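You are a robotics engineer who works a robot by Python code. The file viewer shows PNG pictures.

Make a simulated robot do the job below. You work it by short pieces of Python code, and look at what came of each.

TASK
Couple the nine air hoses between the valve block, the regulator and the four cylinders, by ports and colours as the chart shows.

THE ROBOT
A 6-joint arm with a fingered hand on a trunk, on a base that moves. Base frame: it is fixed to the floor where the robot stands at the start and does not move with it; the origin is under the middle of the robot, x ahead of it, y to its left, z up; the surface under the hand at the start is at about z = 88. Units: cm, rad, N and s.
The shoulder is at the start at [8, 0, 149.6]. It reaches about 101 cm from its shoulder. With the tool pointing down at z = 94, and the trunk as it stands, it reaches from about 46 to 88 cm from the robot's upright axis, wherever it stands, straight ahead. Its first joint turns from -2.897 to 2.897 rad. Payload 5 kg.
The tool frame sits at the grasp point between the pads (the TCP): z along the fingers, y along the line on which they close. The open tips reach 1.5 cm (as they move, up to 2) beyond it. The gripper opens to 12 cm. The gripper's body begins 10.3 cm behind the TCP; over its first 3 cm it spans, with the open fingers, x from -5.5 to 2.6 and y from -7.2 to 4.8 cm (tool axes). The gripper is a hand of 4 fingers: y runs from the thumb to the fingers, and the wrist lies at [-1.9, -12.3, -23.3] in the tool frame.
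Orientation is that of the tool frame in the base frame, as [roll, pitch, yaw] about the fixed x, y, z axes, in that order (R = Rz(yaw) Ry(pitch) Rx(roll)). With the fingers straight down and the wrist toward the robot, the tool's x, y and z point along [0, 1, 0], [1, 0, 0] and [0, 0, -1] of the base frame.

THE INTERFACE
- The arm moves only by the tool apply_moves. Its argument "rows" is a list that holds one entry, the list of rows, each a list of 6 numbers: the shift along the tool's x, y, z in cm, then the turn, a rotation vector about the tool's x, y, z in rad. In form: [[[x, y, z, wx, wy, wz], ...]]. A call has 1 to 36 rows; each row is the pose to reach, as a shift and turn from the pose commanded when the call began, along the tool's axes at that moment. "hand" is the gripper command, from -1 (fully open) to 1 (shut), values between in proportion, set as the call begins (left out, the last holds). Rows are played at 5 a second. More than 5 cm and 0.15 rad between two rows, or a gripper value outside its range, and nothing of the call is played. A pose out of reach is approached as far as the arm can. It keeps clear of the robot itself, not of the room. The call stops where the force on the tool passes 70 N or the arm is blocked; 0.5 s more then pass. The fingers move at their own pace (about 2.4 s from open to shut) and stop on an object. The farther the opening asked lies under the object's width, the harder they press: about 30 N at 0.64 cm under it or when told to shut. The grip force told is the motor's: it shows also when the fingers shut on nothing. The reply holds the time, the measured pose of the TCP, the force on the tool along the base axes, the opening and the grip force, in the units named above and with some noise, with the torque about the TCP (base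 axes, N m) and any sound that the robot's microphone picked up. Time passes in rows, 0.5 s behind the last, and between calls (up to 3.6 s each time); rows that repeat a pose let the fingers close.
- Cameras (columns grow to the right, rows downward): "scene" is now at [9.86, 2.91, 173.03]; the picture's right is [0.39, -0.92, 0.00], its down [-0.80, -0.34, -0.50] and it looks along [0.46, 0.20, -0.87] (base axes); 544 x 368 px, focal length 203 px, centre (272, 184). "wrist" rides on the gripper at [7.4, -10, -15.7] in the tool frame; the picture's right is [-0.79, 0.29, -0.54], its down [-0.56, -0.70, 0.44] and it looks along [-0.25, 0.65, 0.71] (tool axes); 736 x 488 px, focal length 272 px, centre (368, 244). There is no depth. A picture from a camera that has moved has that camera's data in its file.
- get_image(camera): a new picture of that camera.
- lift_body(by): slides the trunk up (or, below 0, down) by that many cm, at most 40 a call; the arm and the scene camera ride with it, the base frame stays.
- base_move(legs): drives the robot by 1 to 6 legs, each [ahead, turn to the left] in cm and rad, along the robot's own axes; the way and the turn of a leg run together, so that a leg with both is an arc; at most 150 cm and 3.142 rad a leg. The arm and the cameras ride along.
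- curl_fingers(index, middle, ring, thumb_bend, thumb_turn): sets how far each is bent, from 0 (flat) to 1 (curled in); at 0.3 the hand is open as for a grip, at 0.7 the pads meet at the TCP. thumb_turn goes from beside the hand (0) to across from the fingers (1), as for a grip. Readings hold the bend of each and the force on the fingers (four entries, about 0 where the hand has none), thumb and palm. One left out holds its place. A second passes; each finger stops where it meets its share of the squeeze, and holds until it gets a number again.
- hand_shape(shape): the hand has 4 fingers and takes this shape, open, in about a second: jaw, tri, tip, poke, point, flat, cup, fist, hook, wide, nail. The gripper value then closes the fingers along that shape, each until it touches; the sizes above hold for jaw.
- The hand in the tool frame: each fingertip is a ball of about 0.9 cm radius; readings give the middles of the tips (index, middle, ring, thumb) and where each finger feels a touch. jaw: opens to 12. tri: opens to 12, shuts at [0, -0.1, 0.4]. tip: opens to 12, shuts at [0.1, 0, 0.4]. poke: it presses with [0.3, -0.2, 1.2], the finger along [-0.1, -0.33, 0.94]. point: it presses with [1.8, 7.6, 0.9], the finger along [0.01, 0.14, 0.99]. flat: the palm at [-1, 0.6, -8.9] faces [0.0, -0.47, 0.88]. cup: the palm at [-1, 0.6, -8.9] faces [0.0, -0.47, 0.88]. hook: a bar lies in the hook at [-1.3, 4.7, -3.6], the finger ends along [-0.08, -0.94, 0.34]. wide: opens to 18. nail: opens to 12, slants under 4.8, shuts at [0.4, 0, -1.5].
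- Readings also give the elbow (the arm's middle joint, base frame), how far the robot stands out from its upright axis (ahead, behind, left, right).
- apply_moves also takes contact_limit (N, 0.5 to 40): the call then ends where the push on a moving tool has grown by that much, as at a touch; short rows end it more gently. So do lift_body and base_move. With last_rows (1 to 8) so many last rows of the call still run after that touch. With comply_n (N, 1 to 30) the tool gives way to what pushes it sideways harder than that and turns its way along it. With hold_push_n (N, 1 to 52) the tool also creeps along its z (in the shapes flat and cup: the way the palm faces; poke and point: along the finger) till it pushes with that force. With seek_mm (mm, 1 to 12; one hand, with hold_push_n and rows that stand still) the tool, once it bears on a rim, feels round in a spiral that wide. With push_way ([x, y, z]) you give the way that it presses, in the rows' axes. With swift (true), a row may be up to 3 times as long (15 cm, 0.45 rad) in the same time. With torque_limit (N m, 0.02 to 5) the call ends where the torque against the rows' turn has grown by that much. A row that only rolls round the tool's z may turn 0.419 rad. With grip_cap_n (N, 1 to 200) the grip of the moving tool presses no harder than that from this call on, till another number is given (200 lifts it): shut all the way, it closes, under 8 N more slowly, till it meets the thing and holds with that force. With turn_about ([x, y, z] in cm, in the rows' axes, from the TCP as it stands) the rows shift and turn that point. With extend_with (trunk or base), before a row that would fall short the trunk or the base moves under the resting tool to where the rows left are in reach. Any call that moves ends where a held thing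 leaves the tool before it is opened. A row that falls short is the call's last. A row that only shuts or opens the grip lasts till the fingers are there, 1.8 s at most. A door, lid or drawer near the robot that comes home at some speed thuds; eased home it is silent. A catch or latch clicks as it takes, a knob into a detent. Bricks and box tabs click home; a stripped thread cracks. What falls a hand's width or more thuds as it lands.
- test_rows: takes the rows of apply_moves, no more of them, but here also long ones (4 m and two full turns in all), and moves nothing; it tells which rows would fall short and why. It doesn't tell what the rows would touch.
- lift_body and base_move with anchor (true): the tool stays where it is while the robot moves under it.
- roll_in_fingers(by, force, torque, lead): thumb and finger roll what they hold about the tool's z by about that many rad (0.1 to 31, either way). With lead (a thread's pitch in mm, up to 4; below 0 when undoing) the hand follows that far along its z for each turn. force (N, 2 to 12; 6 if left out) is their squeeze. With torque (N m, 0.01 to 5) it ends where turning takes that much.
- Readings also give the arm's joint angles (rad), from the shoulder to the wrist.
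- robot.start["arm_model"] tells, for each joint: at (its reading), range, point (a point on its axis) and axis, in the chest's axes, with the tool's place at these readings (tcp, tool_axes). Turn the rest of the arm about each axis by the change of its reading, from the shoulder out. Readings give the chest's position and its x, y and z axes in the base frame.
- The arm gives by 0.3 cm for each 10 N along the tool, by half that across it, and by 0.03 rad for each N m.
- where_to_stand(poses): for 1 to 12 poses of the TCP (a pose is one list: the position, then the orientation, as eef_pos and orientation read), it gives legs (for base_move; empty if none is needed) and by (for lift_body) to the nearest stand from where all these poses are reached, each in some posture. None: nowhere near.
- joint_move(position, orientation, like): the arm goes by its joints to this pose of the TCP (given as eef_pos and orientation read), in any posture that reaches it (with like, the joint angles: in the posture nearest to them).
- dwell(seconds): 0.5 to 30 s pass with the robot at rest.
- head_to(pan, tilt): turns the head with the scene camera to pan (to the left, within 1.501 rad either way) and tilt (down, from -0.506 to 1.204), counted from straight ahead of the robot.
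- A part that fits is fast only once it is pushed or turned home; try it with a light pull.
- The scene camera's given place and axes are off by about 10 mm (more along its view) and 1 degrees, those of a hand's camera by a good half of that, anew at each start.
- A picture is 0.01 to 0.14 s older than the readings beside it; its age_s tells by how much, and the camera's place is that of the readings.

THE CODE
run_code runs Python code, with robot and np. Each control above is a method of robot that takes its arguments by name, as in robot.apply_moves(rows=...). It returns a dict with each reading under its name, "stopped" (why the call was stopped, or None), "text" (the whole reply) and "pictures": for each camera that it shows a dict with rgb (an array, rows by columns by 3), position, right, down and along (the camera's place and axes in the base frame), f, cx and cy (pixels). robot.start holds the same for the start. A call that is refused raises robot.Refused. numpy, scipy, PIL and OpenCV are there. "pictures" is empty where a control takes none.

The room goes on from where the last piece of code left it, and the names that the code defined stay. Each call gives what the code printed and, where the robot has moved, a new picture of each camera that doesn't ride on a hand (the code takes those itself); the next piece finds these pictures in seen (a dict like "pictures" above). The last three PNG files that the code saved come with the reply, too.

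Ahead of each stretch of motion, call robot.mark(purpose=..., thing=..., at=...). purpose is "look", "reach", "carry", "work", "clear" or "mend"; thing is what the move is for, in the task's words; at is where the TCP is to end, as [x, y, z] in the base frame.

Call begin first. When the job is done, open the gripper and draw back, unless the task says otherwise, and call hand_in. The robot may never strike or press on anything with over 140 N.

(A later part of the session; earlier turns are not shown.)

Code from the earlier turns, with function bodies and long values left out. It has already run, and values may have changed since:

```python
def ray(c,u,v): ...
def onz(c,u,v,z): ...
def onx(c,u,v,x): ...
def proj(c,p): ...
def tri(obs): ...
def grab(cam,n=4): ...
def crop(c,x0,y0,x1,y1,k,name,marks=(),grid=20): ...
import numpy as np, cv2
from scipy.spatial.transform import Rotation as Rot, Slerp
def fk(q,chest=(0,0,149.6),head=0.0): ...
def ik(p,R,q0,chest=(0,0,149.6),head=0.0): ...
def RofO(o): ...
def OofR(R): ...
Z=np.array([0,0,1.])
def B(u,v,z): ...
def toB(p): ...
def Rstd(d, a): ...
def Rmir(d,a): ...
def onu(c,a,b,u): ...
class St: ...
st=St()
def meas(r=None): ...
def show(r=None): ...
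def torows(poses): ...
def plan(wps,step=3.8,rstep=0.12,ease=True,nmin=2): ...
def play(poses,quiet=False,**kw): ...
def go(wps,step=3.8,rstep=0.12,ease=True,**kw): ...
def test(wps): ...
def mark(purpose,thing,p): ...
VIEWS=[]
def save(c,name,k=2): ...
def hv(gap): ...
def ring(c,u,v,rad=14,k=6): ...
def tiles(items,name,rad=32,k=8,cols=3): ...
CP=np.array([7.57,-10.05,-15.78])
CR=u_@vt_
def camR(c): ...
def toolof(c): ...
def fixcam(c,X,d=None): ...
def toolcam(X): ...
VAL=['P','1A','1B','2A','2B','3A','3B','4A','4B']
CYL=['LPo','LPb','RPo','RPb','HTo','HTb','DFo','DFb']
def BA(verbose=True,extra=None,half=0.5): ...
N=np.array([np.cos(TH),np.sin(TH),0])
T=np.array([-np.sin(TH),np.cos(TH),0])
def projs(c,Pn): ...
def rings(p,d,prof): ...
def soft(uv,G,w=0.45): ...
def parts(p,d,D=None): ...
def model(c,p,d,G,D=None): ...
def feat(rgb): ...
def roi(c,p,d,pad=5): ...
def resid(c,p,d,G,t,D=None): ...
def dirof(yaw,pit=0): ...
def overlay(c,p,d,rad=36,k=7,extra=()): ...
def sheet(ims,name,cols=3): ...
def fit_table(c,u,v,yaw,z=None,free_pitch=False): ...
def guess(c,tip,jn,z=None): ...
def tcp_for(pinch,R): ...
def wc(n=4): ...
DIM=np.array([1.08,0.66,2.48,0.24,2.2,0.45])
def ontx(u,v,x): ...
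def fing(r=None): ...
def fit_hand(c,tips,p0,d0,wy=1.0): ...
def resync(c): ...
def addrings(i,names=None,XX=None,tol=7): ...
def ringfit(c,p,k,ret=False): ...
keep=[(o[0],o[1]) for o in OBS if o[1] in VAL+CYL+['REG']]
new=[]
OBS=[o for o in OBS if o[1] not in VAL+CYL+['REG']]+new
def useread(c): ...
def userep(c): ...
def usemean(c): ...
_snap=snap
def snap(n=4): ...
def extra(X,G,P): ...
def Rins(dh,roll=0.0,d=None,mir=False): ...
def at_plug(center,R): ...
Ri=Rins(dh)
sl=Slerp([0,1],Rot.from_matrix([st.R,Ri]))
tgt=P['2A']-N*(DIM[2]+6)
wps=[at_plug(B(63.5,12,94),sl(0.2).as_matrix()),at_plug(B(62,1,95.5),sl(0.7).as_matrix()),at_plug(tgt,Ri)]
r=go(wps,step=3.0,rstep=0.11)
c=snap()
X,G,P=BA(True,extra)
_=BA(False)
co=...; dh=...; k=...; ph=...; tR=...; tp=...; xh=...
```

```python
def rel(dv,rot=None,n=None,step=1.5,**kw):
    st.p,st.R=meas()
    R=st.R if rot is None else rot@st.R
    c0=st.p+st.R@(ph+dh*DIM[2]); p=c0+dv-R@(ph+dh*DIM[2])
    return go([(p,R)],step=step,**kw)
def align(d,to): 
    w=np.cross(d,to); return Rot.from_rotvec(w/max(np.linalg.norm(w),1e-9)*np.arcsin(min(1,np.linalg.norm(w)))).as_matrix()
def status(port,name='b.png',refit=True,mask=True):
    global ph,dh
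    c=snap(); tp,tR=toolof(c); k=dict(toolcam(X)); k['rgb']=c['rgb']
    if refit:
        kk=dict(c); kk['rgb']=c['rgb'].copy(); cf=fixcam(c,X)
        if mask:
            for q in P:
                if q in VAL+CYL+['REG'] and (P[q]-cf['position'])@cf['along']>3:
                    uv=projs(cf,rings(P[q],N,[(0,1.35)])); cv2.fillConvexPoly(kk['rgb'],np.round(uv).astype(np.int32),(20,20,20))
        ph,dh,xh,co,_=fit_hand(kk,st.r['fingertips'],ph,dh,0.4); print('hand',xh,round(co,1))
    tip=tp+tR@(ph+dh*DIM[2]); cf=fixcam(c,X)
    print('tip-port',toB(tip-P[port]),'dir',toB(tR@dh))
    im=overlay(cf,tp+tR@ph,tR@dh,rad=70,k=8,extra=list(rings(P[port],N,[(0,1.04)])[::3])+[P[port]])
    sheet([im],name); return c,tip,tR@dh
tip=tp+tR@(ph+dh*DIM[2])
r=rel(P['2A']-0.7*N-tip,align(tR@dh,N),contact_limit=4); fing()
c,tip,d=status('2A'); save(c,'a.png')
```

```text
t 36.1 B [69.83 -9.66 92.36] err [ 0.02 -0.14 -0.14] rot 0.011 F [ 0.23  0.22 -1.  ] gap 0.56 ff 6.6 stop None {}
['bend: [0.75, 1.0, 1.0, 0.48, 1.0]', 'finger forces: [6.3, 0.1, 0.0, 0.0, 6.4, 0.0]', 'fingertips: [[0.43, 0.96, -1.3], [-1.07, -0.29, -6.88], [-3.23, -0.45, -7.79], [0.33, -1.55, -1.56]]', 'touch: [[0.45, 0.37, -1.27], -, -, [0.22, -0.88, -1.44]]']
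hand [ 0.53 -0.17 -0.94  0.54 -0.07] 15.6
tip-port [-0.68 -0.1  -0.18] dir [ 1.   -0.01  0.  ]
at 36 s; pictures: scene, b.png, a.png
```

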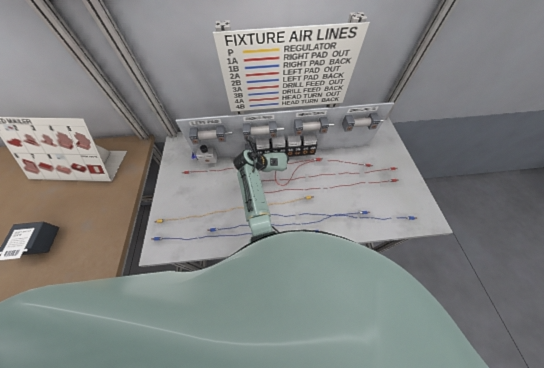

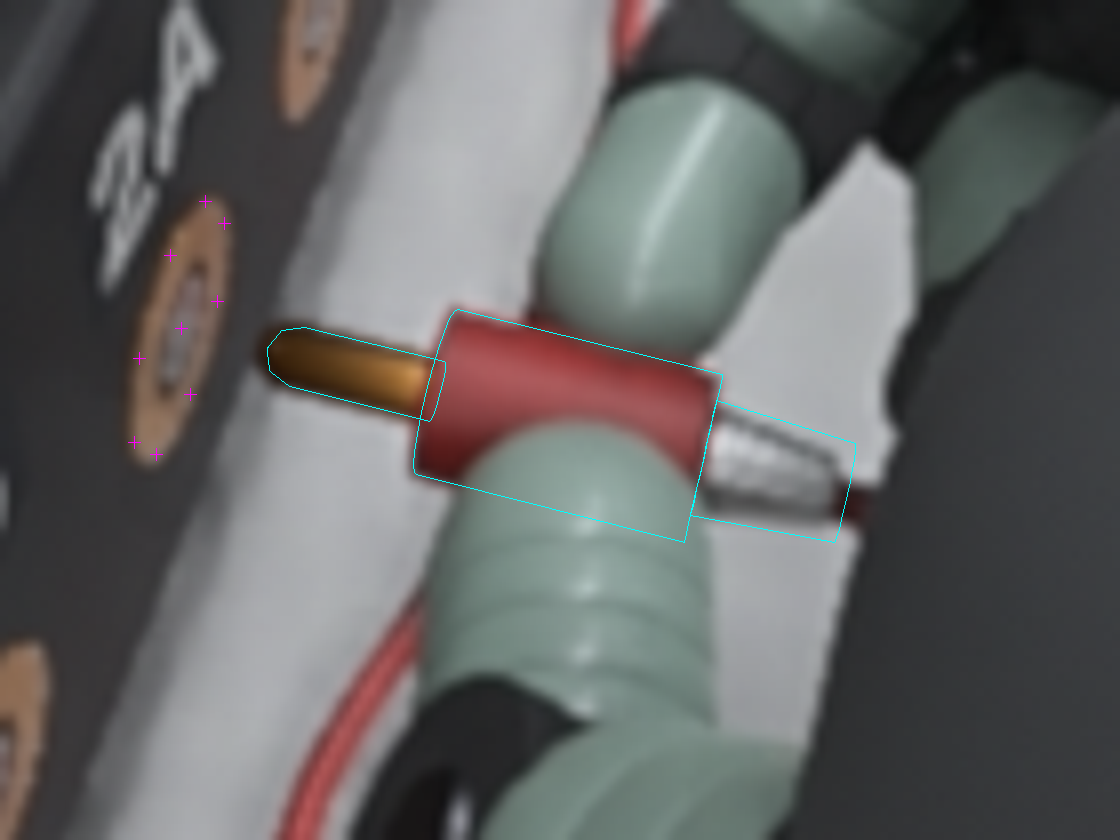

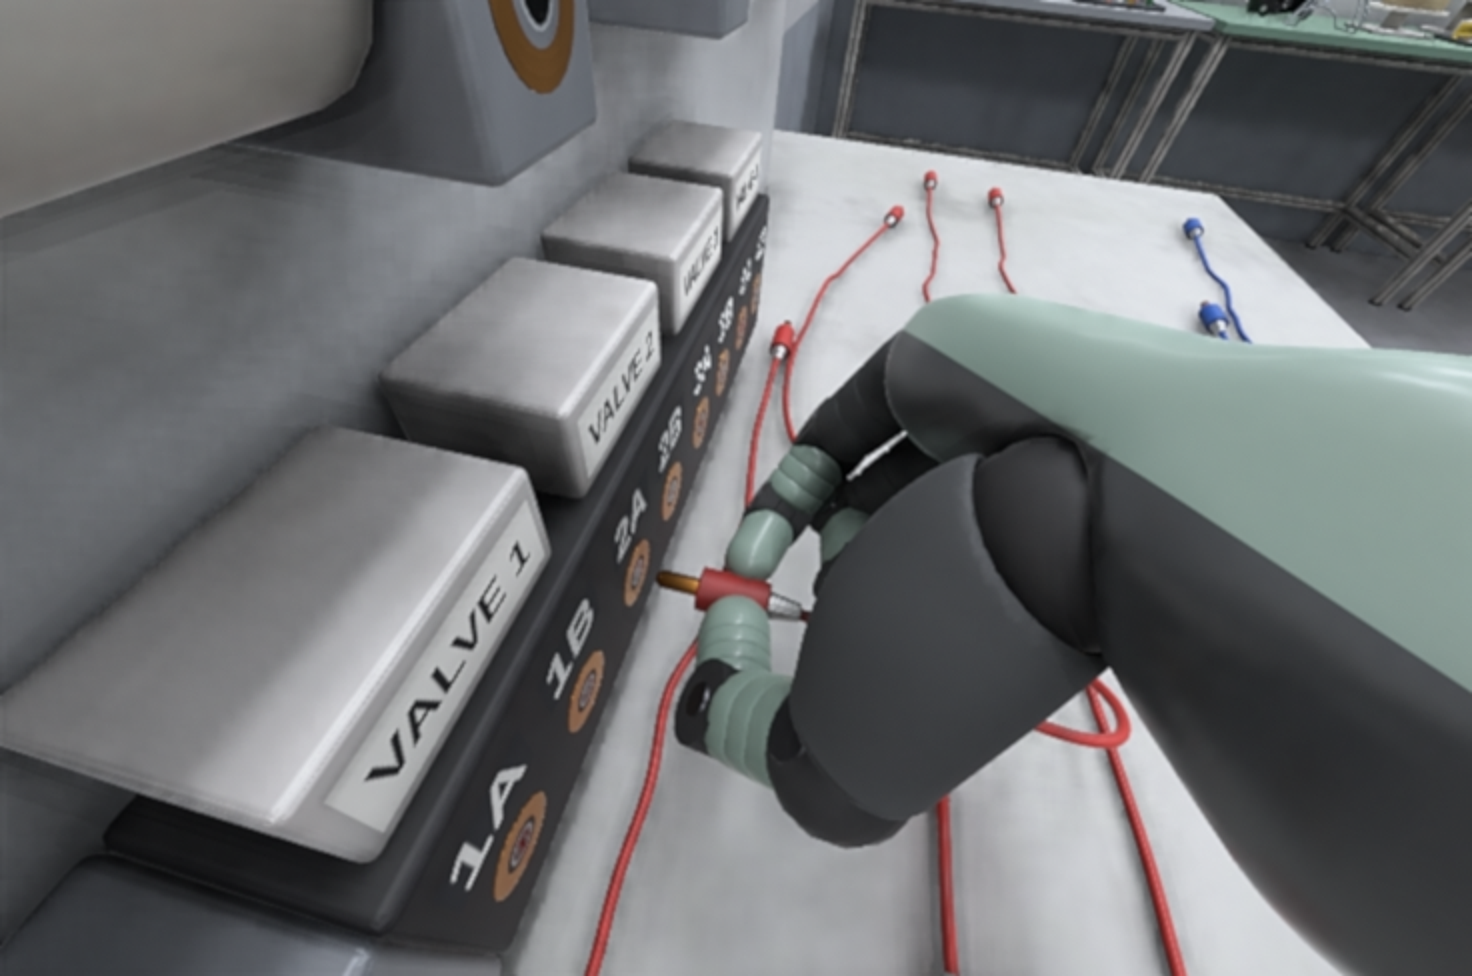

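```python
e=toB(tip-P['2A']); st.p,st.R=meas(); p0=st.p.copy(); lat=-e[1]*T-e[2]*Z
mark('work','second red hose into port 2A',p0+lat+2.1*N)
ps=[(p0+lat+s*N,st.R) for s in (0.15,0.4,0.65,0.9,1.15,1.4,1.65,1.9,2.1,2.3)]
r=play(ps,contact_limit=4); fing(); print(r['text'][-400:])
c,tip,d=status('2A',refit=False)
```

```text
t 38.1 B [71.16 -9.64 92.45] err [0. 0. 0.] rot 0.000 F [ 3.   -1.18  0.  ] gap 0.52 ff 12.0 stop stopped in row 7: the force on the tool changed by as much as was asked; the commanded pose now lies on the row's line, as far along as the tool got {}
['bend: [0.75, 1.0, 1.0, 0.48, 1.0]', 'finger forces: [9.5, 0.0, 0.1, 0.0, 8.4, 0.1]', 'fingertips: [[0.59, 1.14, -1.44], [-1.07, -0.29, -6.88], [-3.23, -0.45, -7.79], [0.47, -1.63, -1.77]]', 'touch: [[0.64, 0.35, -0.87], -, -, [0.52, -0.86, -1.09]]']
avel left (down, up): [-77.5, 6.5]
robot x, y, heading: [0.24, 0.2, 0.001]
stands out: [69.3, 29.6, 38.0, 33.8]
chest position: [0.07, -0.04, 149.66]
chest axes: [[1.0, 0.0, -0.0003], [0.0, 1.0, 0.0], [0.0003, 0.0, 1.0]]
head pan, tilt: [0.403, 1.047]
stopped in row 7: the force on the tool changed by as much as was asked; the commanded pose now lies on the row's line, as far along as the tool got
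tip-port [ 0.62 -0.09 -0.07] dir [ 1.   -0.01  0.  ]
at 38 s; pictures: scene, b.png
```

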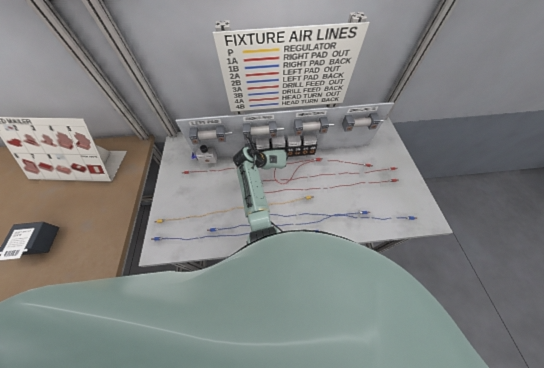

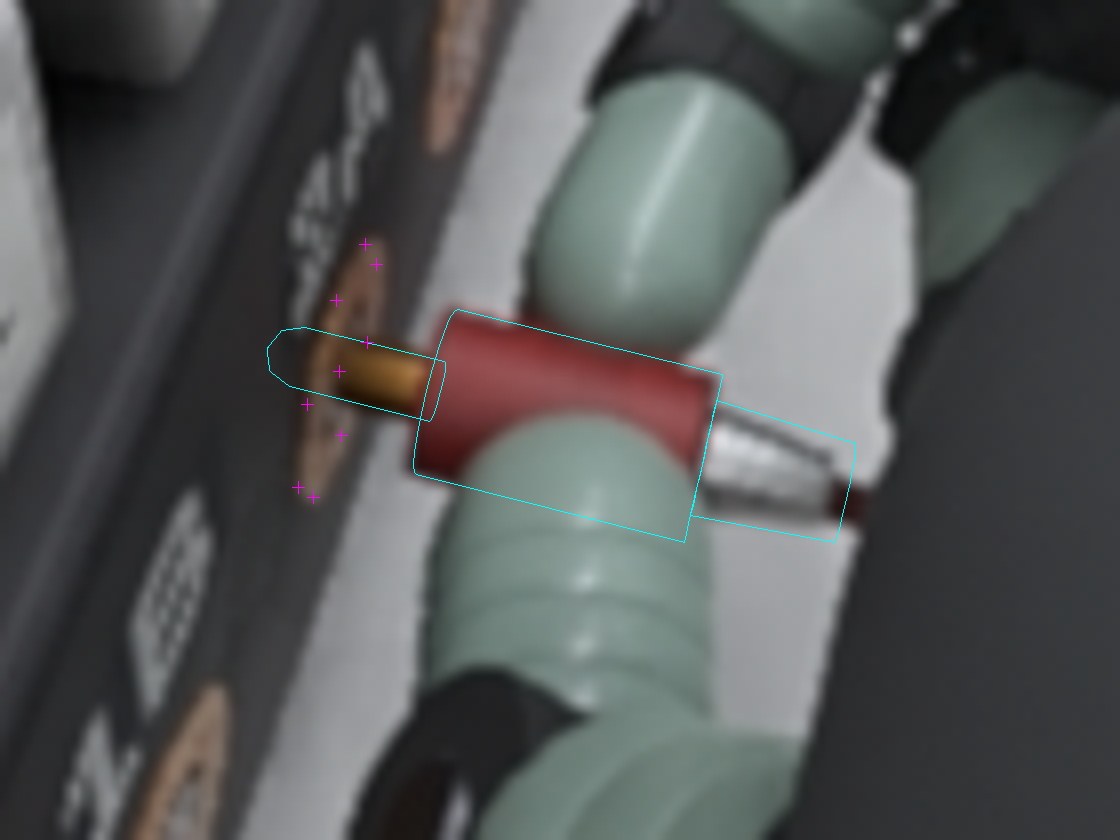

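```python
st.p,st.R=meas(); p0=st.p.copy()
r=play([(p0+s*N+0.05*T+0.04*Z,st.R) for s in (0.25,0.5,0.75,1.0,1.2,1.4)],contact_limit=22); fing(); print(r['text'][-300:]); print(r.keys())
c,tip,d=status('2A',refit=False)
```

```text
t 39.6 B [71.9  -9.57 92.49] err [-0.66  0.01 -0.  ] rot 0.003 F [-10.89  -0.32  -0.8 ] gap 0.56 ff 13.7 stop None {}
['bend: [0.74, 1.0, 1.0, 0.48, 1.0]', 'finger forces: [14.5, 0.1, 0.1, 0.0, 13.1, 0.0]', 'fingertips: [[0.48, 1.18, -1.36], [-1.07, -0.29, -6.88], [-3.23, -0.45, -7.79], [0.08, -1.51, -1.68]]', 'touch: [[0.36, 0.56, -0.93], -, -, [0.19, -0.79, -1.13]]']
l's z of: [1.222, -1.222]
trunk travel left (down, up): [-77.5, 6.5]
robot x, y, heading: [0.22, 0.2, 0.001]
stands out: [69.8, 29.6, 38.4, 33.8]
chest position: [-0.17, -0.14, 149.61]
chest axes: [[1.0, -0.0001, 0.0009], [0.0001, 1.0, 0.0006], [-0.0009, -0.0006, 1.0]]
head pan, tilt: [0.403, 1.047]
dict_keys(['stopped', 'text', 't', 'eef_pos', 'orientation', 'wrist_force', 'moment', 'finger_gap', 'finger_force', 'shape', 'bend', 'finger forces', 'fingertips', 'touch', 'joint angles', 'elbow', "joints allow a turn about the tool's z of", 'trunk travel left (down, up)', 'robot x, y, heading', 'stands out', 'chest position', 'chest axes', 'head pan, tilt', 'pictures'])
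tip-port [ 1.4  -0.05 -0.06] dir [ 1.   -0.01  0.  ]
at 40 s; pictures: scene, b.png
```

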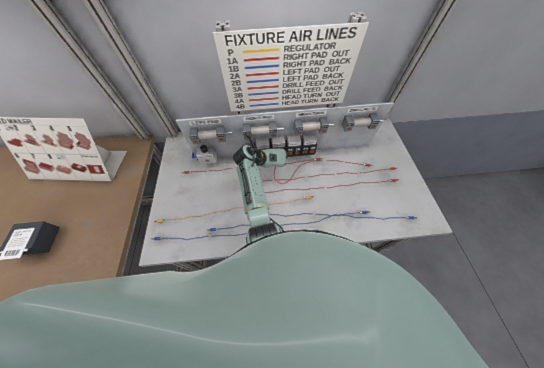

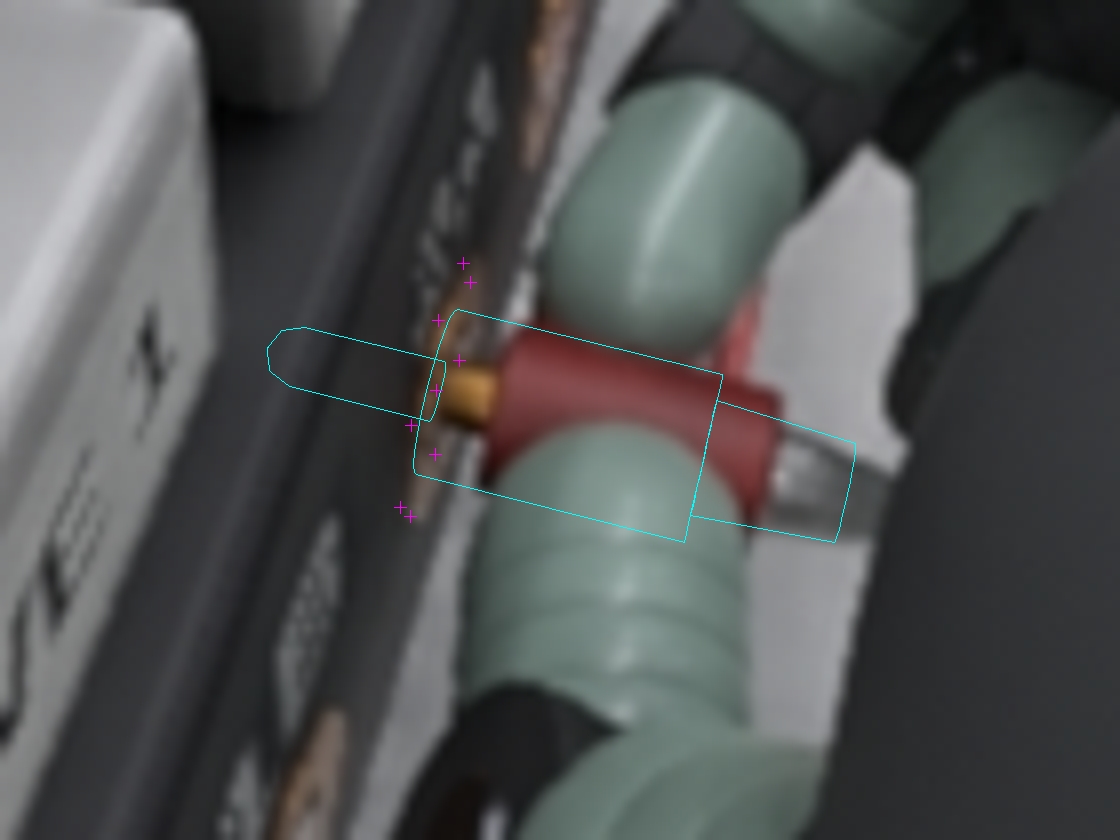

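```python
print(r['moment'], toB(r['moment']))
p0=st.p.copy()
r=play([(p0,st.R)]*2+[(p0+s*N,st.R) for s in (0.2,0.4,0.6,0.8)],hand=1,grip_cap_n=30); fing(); print(r['text'][-200:]); print(toB(r['moment']))
c,tip,d=status('2A',refit=False)
```

```text
[0.06, -0.07, 0.01] [ 0.02 -0.09  0.01]
t 41.2 B [72.35 -9.48 92.66] err [-1.01  0.11  0.17] rot 0.005 F [-17.     0.17   1.2 ] gap 0.48 ff 30.3 stop None {'heard': 'snap'}
['bend: [0.74, 1.0, 1.0, 0.48, 1.0]', 'finger forces: [37.6, 0.1, 0.1, 0.1, 27.1, 0.0]', 'fingertips: [[0.48, 1.18, -1.36], [-1.12, -0.33, -6.99], [-3.23, -0.45, -7.79], [0.01, -1.29, -1.7]]', 'touch: [[0.57, 0.47, -0.64], -, -, [0.25, -0.83, -1.0]]', 'heard: snap']
stands out: [70.2, 29.6, 38.7, 33.8]
chest position: [-0.3, -0.17, 149.55]
chest axes: [[1.0, -0.0002, 0.002], [0.0002, 1.0, 0.0012], [-0.002, -0.0012, 1.0]]
head pan, tilt: [0.403, 1.047]
heard: snap
[-0.   -0.15  0.  ]
tip-port [1.84 0.05 0.06] dir [ 1.   -0.01  0.  ]
at 41 s; pictures: scene, b.png
```

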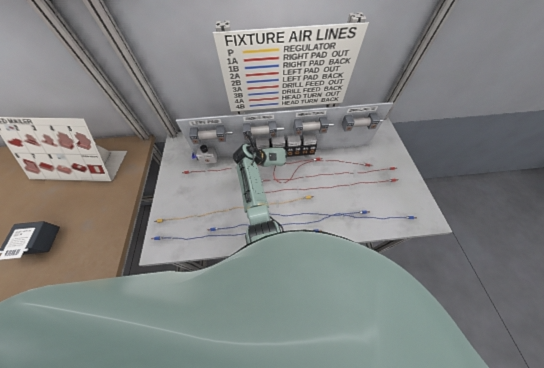

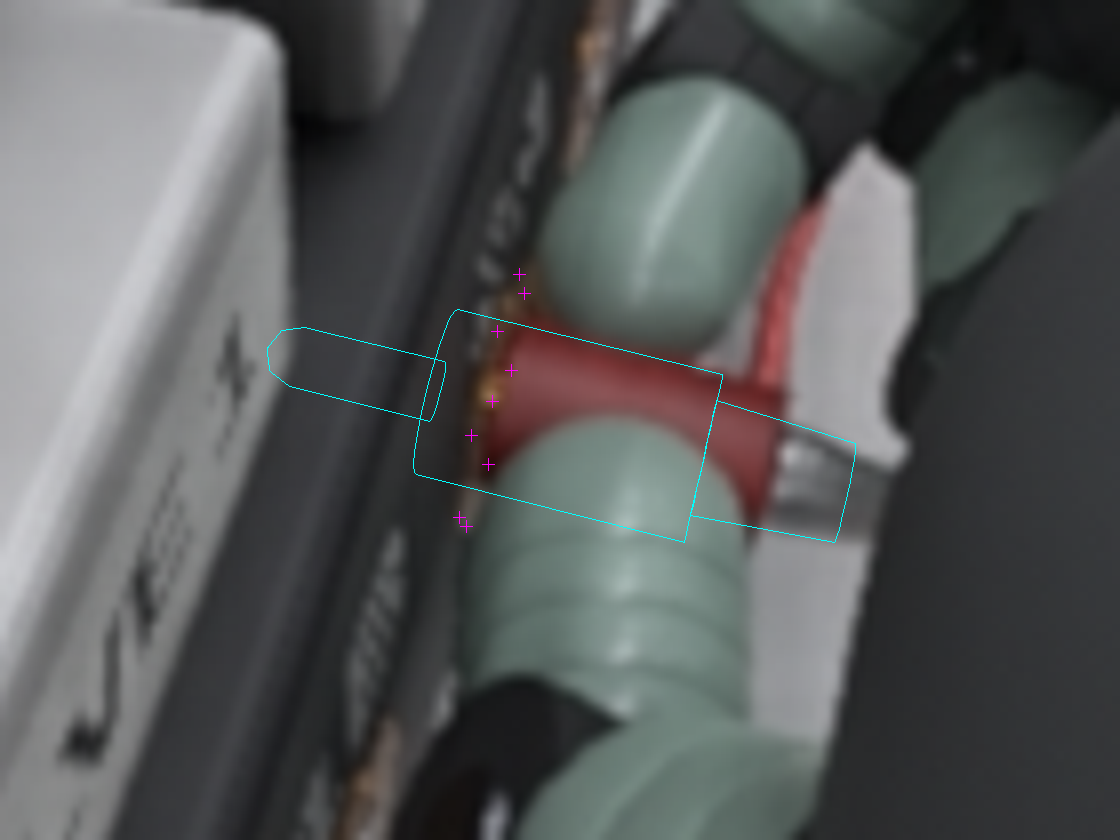

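```python
p0=st.p.copy()
r=play([(p0-s*N,st.R) for s in (0.6,1.2,1.6,1.75)]); fing()
c,tip,d=status('2A',refit=False)
S=grab('scene',8); crop(S,135,140,460,270,5,'c.png')
```

```text
t 42.3 B [72.14 -9.58 92.41] err [ 0.53  0.01 -0.08] rot 0.005 F [ 9.89 -1.3  -1.2 ] gap 0.23 ff 29.7 stop None {}
['bend: [0.74, 1.0, 1.0, 0.48, 1.0]', 'finger forces: [26.5, 0.0, 0.0, 0.1, 25.4, 0.0]', 'fingertips: [[0.63, 1.13, -1.28], [-1.12, -0.33, -6.99], [-3.23, -0.45, -7.79], [0.3, -1.49, -1.65]]', 'touch: [[0.61, 0.53, -0.66], -, -, [0.59, -0.8, -0.97]]']
tip-port [ 1.5  -0.01 -0.13] dir [ 1.   -0.01  0.01]
at 42 s; pictures: scene, b.png, c.png
```

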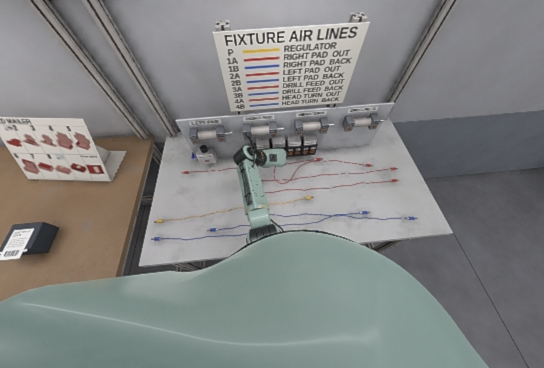

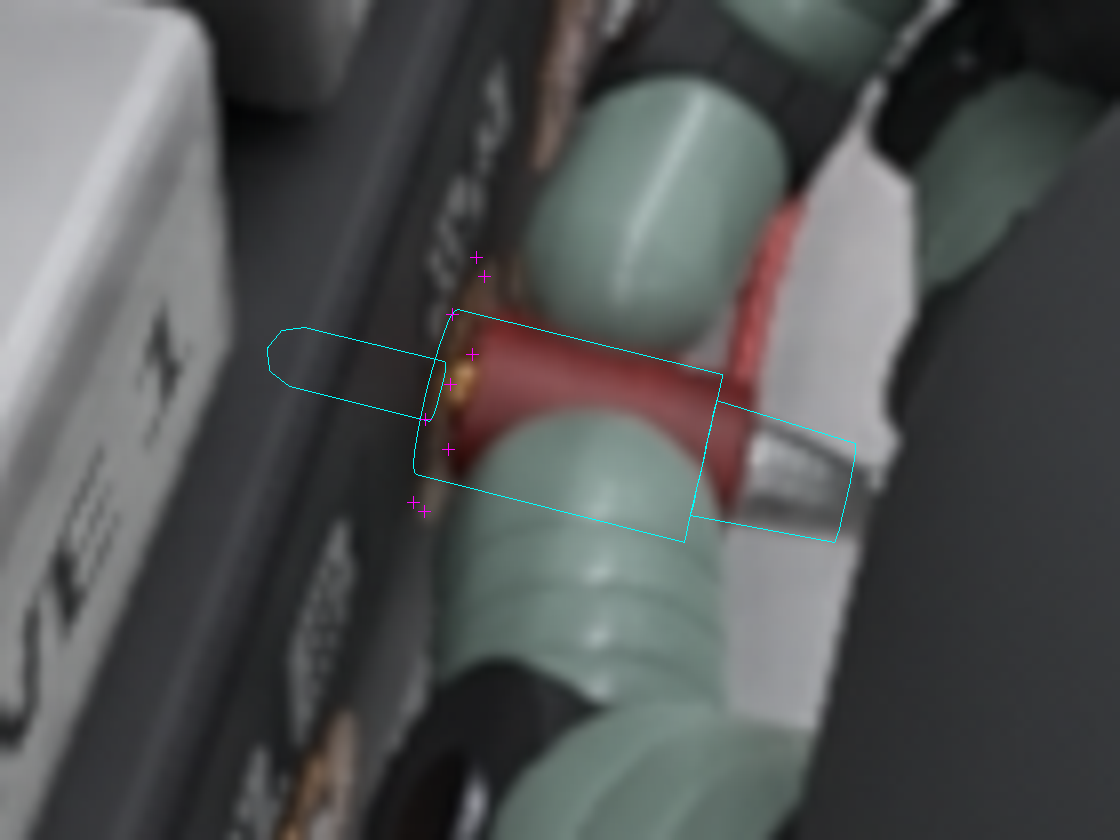

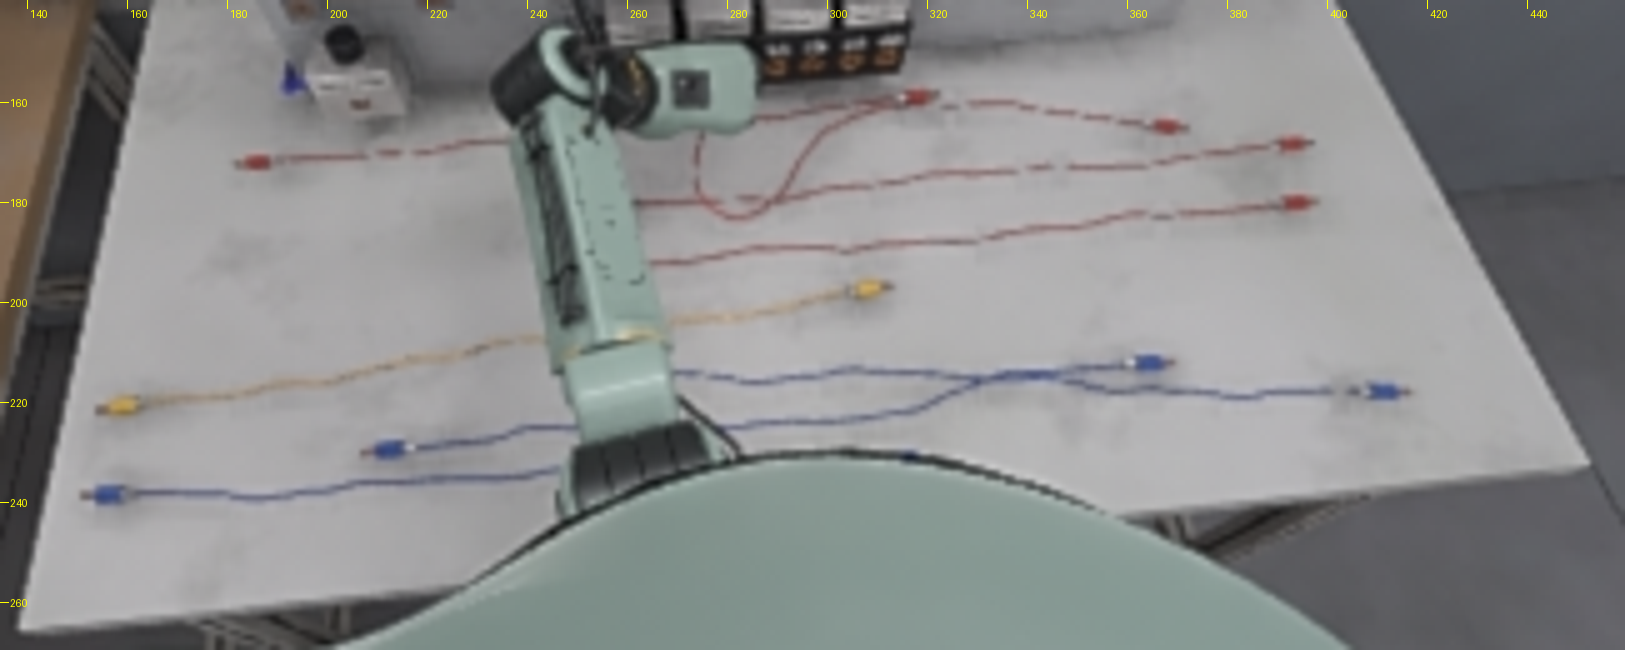

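```python
lib6=r'''
ZP=88.69; PC=np.array([0.38,-0.15,-1.54]); GAP=2.5; AS=0.53
def release(thing,gap=GAP,back=0.45):
    """undo the test pull and open"""
    p=st.p+back*N
    mark('clear',thing,meas()[0]-2*N+3*Z)
    r=play([(p,st.R)]*2,hand=hv(gap),quiet=True); st.p,st.R=meas(); return r
def pick_pose(p,d,mir=False,a=None,s0=-0.45,h=89.08):
    R=(Rmir(d,a or AMIR) if mir else Rstd(d,AS if a is None else a)); pin=p+s0*d; pin[2]=h
    return pin-R@PC,R
def pre_pose(p,d,mir=False,a=None,back=2.5,up=3.2):
    t,R=pick_pose(p,d,mir,a); return t-back*d+up*Z,R
def look_plug(p,d,name='b.png'):
    c=wc(); b=toB(p); dB=toB(d)
    p2,d2,xx,co=fit_table(c,b[0],b[1],np.arctan2(dB[1],dB[0])); print('plug',xx,'cost %.1f'%co,'moved',toB(p2-p))
    sheet([overlay(c,p2,d2,rad=60,k=7)],name); return c,p2,d2
def slerp(Ra,Rb,t): return Slerp([0,1],Rot.from_matrix([Ra,Rb]))(t).as_matrix()
def pin_at(pin,R): return (pin-R@PC,R)
AMIR=0.92
'''
exec(lib6)
release('second red hose at port 2A'); fing()
p3=B(61.66,0.06,ZP); d3=dirof(1.552)
pre=pre_pose(p3,d3); R0=st.R; pin0=st.p+st.R@PC
mark('reach','left end of the third red hose',pick_pose(p3,d3)[0])
r=go([pin_at(pin0-1.5*N+2.5*Z,R0),pin_at(B(64,-6,98),slerp(R0,pre[1],0.45)),pre],step=3)
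c,p3,d3=look_plug(p3,d3); save(c,'a.png')
```

```text
['bend: [0.74, 1.0, 1.0, 0.48, 1.0]', 'finger forces: [0.3, 0.0, 0.1, 0.0, 0.2, 0.0]', 'fingertips: [[0.61, 1.31, -1.25], [-1.12, -0.33, -6.99], [-3.23, -0.45, -7.79], [0.36, -1.67, -1.6]]', 'touch: [[0.39, 0.54, -1.12], -, -, -]']
t 47.1 B [61.67 -2.32 90.88] err [-0.1   0.12  0.12] rot 0.006 F [-0.13  0.18 -1.2 ] gap 2.56 ff 0.0 stop None {}
plug [61.57  0.01  1.57  0.  ] cost 2.9 moved [-0.09 -0.05  0.  ]
at 47 s; pictures: scene, b.png, a.png
```

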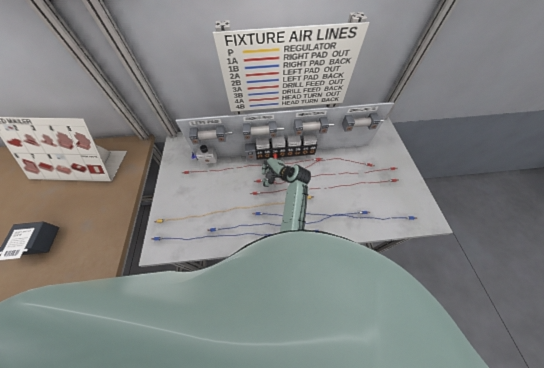

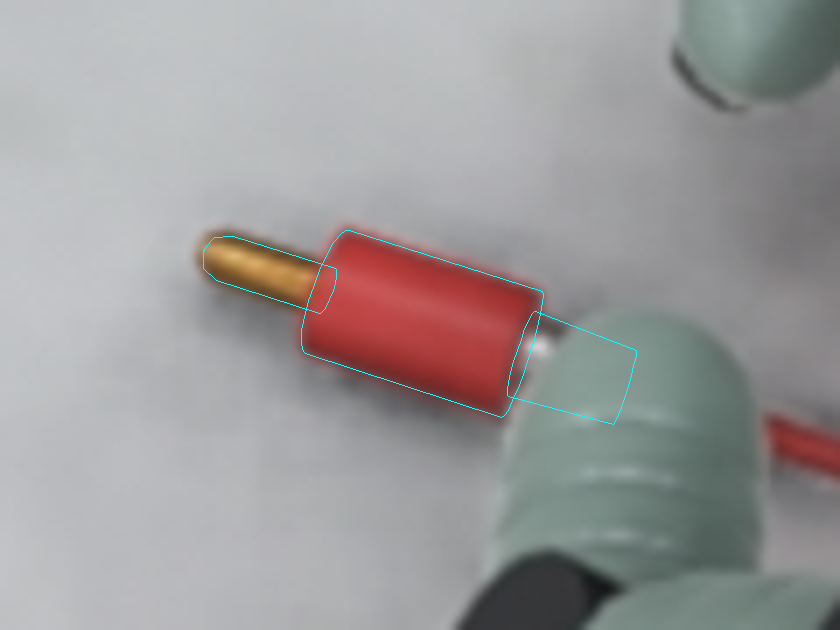

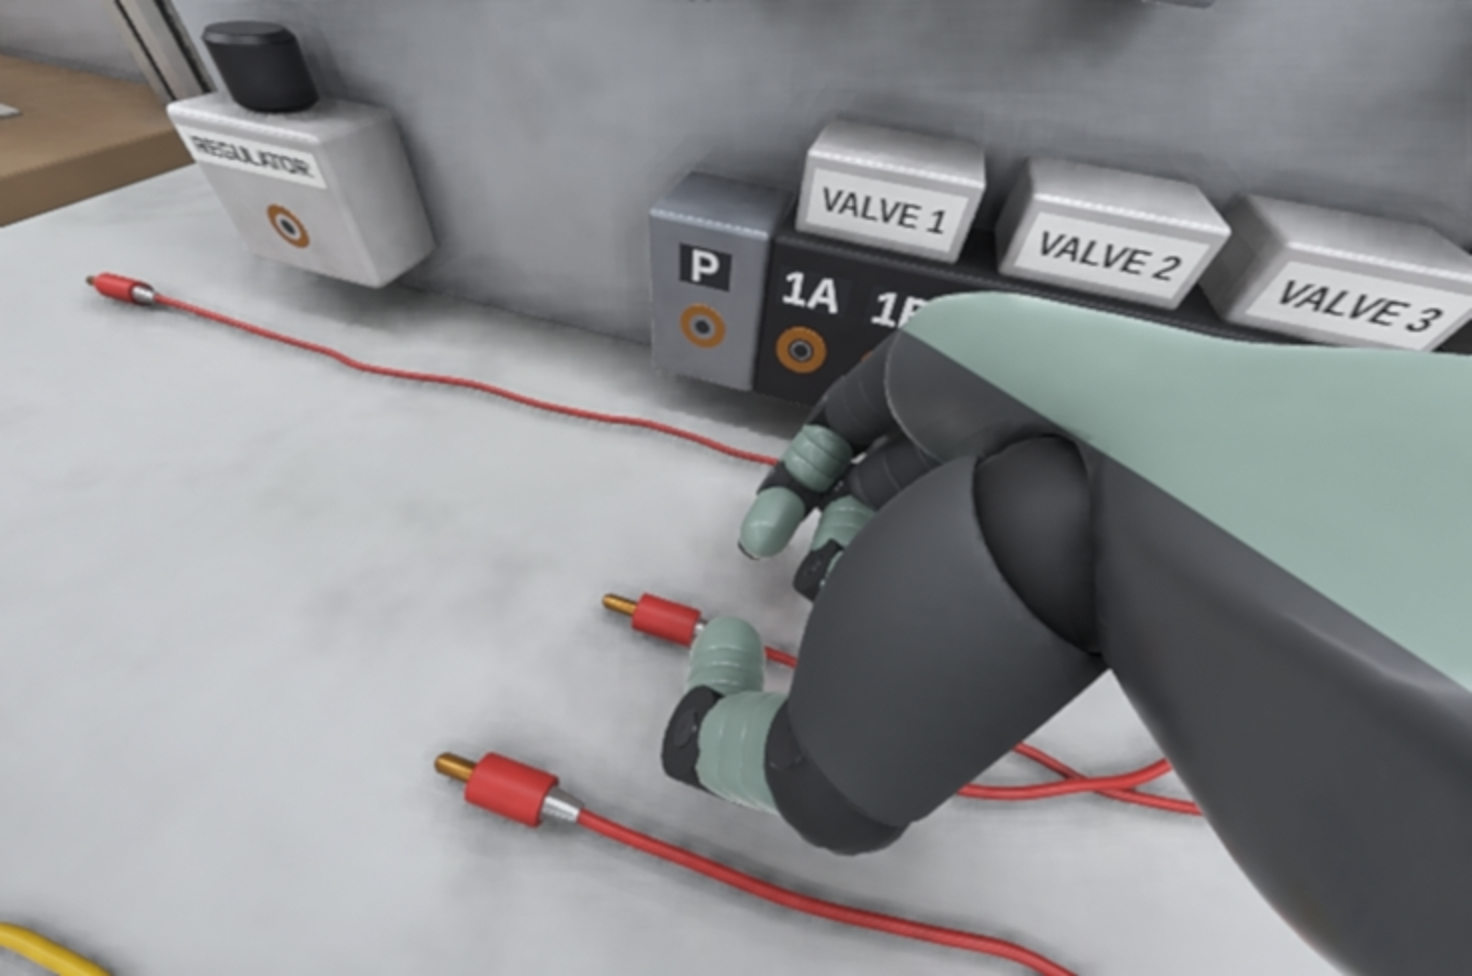

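```python
lib7=r'''
def descend(p,d,mir=False,a=None,s0=-0.45):
    t,R=pick_pose(p,d,mir,a,s0,h=89.0); st.p,st.R=meas()
    ps=plan([(t+0.9*Z-0.15*d,R),(t+0.3*Z,R)],step=1.3,ease=False)+[(t+0.1*Z,R),(t,R)]
    r=play(ps); fing(); pm,Rm=meas(); e=pm+Rm@PC-p; n=np.cross(Z,d); print('pinch vs plug: along %.2f left %.2f z %.2f'%(e@d,e@n,(pm+Rm@PC)[2]))
    return r
def pinch():
    dn=[float(x) for x in st.R.T@(-Z)]
    r=play([(st.p,st.R)]*4,hand=1,grip_cap_n=5,hold_push_n=3,push_way=dn); fing(); return r
def lift(mir=False,a=None,hs=(0.5,1.2,2.0,2.8),name='b.png'):
    global ph,dh
    r=play([(st.p+h*Z,st.R) for h in hs],hand=1,grip_cap_n=14); fing()
    a=(AMIR if mir else AS) if a is None else a
    d0=np.array([(-1 if mir else 1)*np.cos(a),0,np.sin(a)]); dn=st.R.T@(-Z)
    c=snap(); ph,dh,xh,co,k=fit_hand(c,r['fingertips'],PC+0.45*d0+0.35*dn,d0,0.4); print('hand',xh,round(co,1),'s0 %.2f'%((PC-ph)@dh))
    sheet([overlay(k,ph,dh,rad=55,k=8)],name); return c
'''
exec(lib7)
r=descend(p3,d3)
if not r['stopped'] and r['wrist_force'][2]<8:
    pinch()
    mark('carry','third red hose to port 1A',P['1A']-N*1.0-1.2*Z)
    c=lift()
```

```text
t 48.5 B [61.81 -0.11 87.62] err [ 0.09 -0.12  0.14] rot 0.006 F [ 0.49 -1.4   2.3 ] gap 2.56 ff 0.0 stop None {}
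['bend: [0.71, 0.93, 0.95, 0.48, 1.0]', 'finger forces: [0.0, 0.0, 0.0, 0.0, 0.0, 0.1]', 'fingertips: [[0.43, 2.21, -1.45], [-1.1, -0.47, -5.58], [-3.35, -0.79, -6.5], [0.25, -2.34, -1.67]]']
pinch vs plug: along -0.57 left -0.09 z 89.14
t 50.4 B [61.79 -0.09 87.59] err [0. 0. 0.] rot 0.000 F [-0.69 -0.42  2.1 ] gap 0.65 ff 5.2 stop None {}
['bend: [0.75, 0.99, 1.0, 0.48, 1.0]', 'finger forces: [5.9, 0.0, 0.0, 0.0, 6.4, 0.1]', 'fingertips: [[0.49, 1.05, -1.38], [-1.1, -0.38, -6.63], [-3.27, -0.72, -7.38], [0.29, -1.74, -1.75]]', 'touch: [[0.41, 0.38, -1.33], -, -, [0.21, -0.93, -1.44]]']
t 51.6 B [61.87  0.14 90.21] err [ 0.08  0.24 -0.18] rot 0.005 F [ 0.58  0.02 -0.2 ] gap 0.45 ff 14.1 stop None {}
['bend: [0.75, 1.0, 1.0, 0.48, 1.0]', 'finger forces: [12.3, 0.0, 0.1, 0.0, 12.6, 0.0]', 'fingertips: [[0.47, 1.04, -1.35], [-1.08, -0.38, -6.88], [-3.3, -0.45, -7.71], [0.34, -1.63, -1.63]]', 'touch: [[0.38, 0.39, -1.18], -, -, [0.29, -0.89, -1.22]]']
hand [ 0.58 -0.26 -1.01  0.52 -0.07] 10.7 s0 -0.44
at 52 s; pictures: scene, b.png
```

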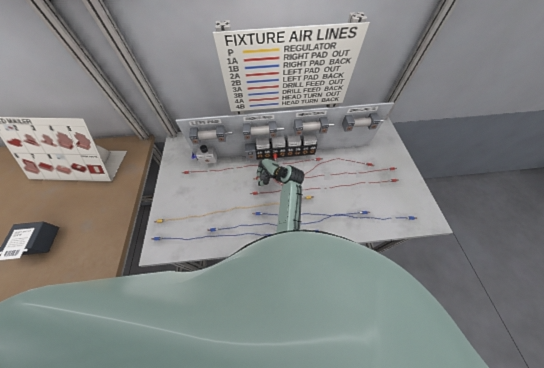

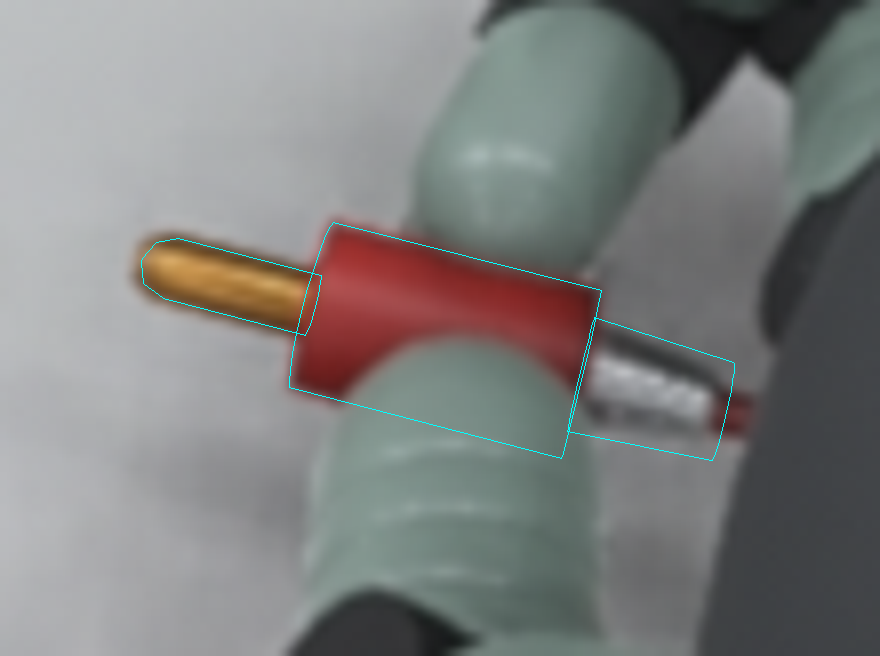

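```python
lib8=r'''
def front(port,roll=0.0,mir=False,off=2.0):
    R=Rins(dh,roll,mir=mir); return at_plug(P[port]-N*(DIM[2]+off),R)
def feed(port,thing,tip,d,bias=(0,0),turn=True):
    e=toB(tip-P[port]); st.p,st.R=meas(); lat=(-e[1]+bias[0])*T+(-e[2]+bias[1])*Z
    R=align(d,N)@st.R if turn else st.R; t0=st.p+st.R@(ph+dh*DIM[2]); base=t0+lat-e[0]*N-R@(ph+dh*DIM[2])
    mark('work',thing,base+1.4*N)
    ss=[s for s in (-1.5,-1.0,-0.55) if s>e[0]+0.3]+[-0.3,-0.05,0.2,0.45,0.7,0.9]
    r=play([(base+s*N,R) for s in ss],contact_limit=4)
    pm,Rm=meas(); depth=(pm-base)@N; print('depth %.2f'%depth); st.base=base; return depth
def home(extra=0.0):
    st.p,st.R=meas(); dep=(st.p-st.base)@N; p0=st.p.copy()
    ss=np.linspace(0,2.6+extra-dep,7)[1:]
    r=play([(p0,st.R)]*2+[(p0+s*N,st.R) for s in ss],hand=1,grip_cap_n=30); fing()
    print('depth %.2f'%((meas()[0]-st.base)@N)); return r
def tug():
    f=-toB(st.r['wrist_force'])[0]; L=f/17.0+0.7; p0=st.p.copy()
    return play([(p0-L*s*N,st.R) for s in (0.35,0.7,0.92,1.0)])
def release(thing,gap=GAP,back=0.45):
    p=st.p+back*N
    mark('clear',thing,meas()[0]-2*N+3*Z)
    r=play([(p,st.R)]*4,hand=hv(gap),quiet=True); print('gap',r['finger_gap']); st.p,st.R=meas(); return r
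'''
exec(lib8)
st.p,st.R=meas(); f=front('1A'); R0=st.R
r=go([at_plug(B(63,-0.5,94),slerp(R0,f[1],0.5)),(f[0]-2*N,slerp(R0,f[1],0.95)),f],step=3,rstep=0.11)
c,tip,d=status('1A'); save(c,'a.png')
```

```text
t 55.5 B [68.4  -2.3  92.27] err [-0.06 -0.22 -0.15] rot 0.006 F [-0.47 -0.65 -1.  ] gap 0.42 ff 13.7 stop None {}
hand [ 0.49 -0.16 -0.83  0.5  -0.08] 19.6
tip-port [-2.1  -0.29 -0.35] dir [1.   0.01 0.02]
at 55 s; pictures: scene, b.png, a.png
```

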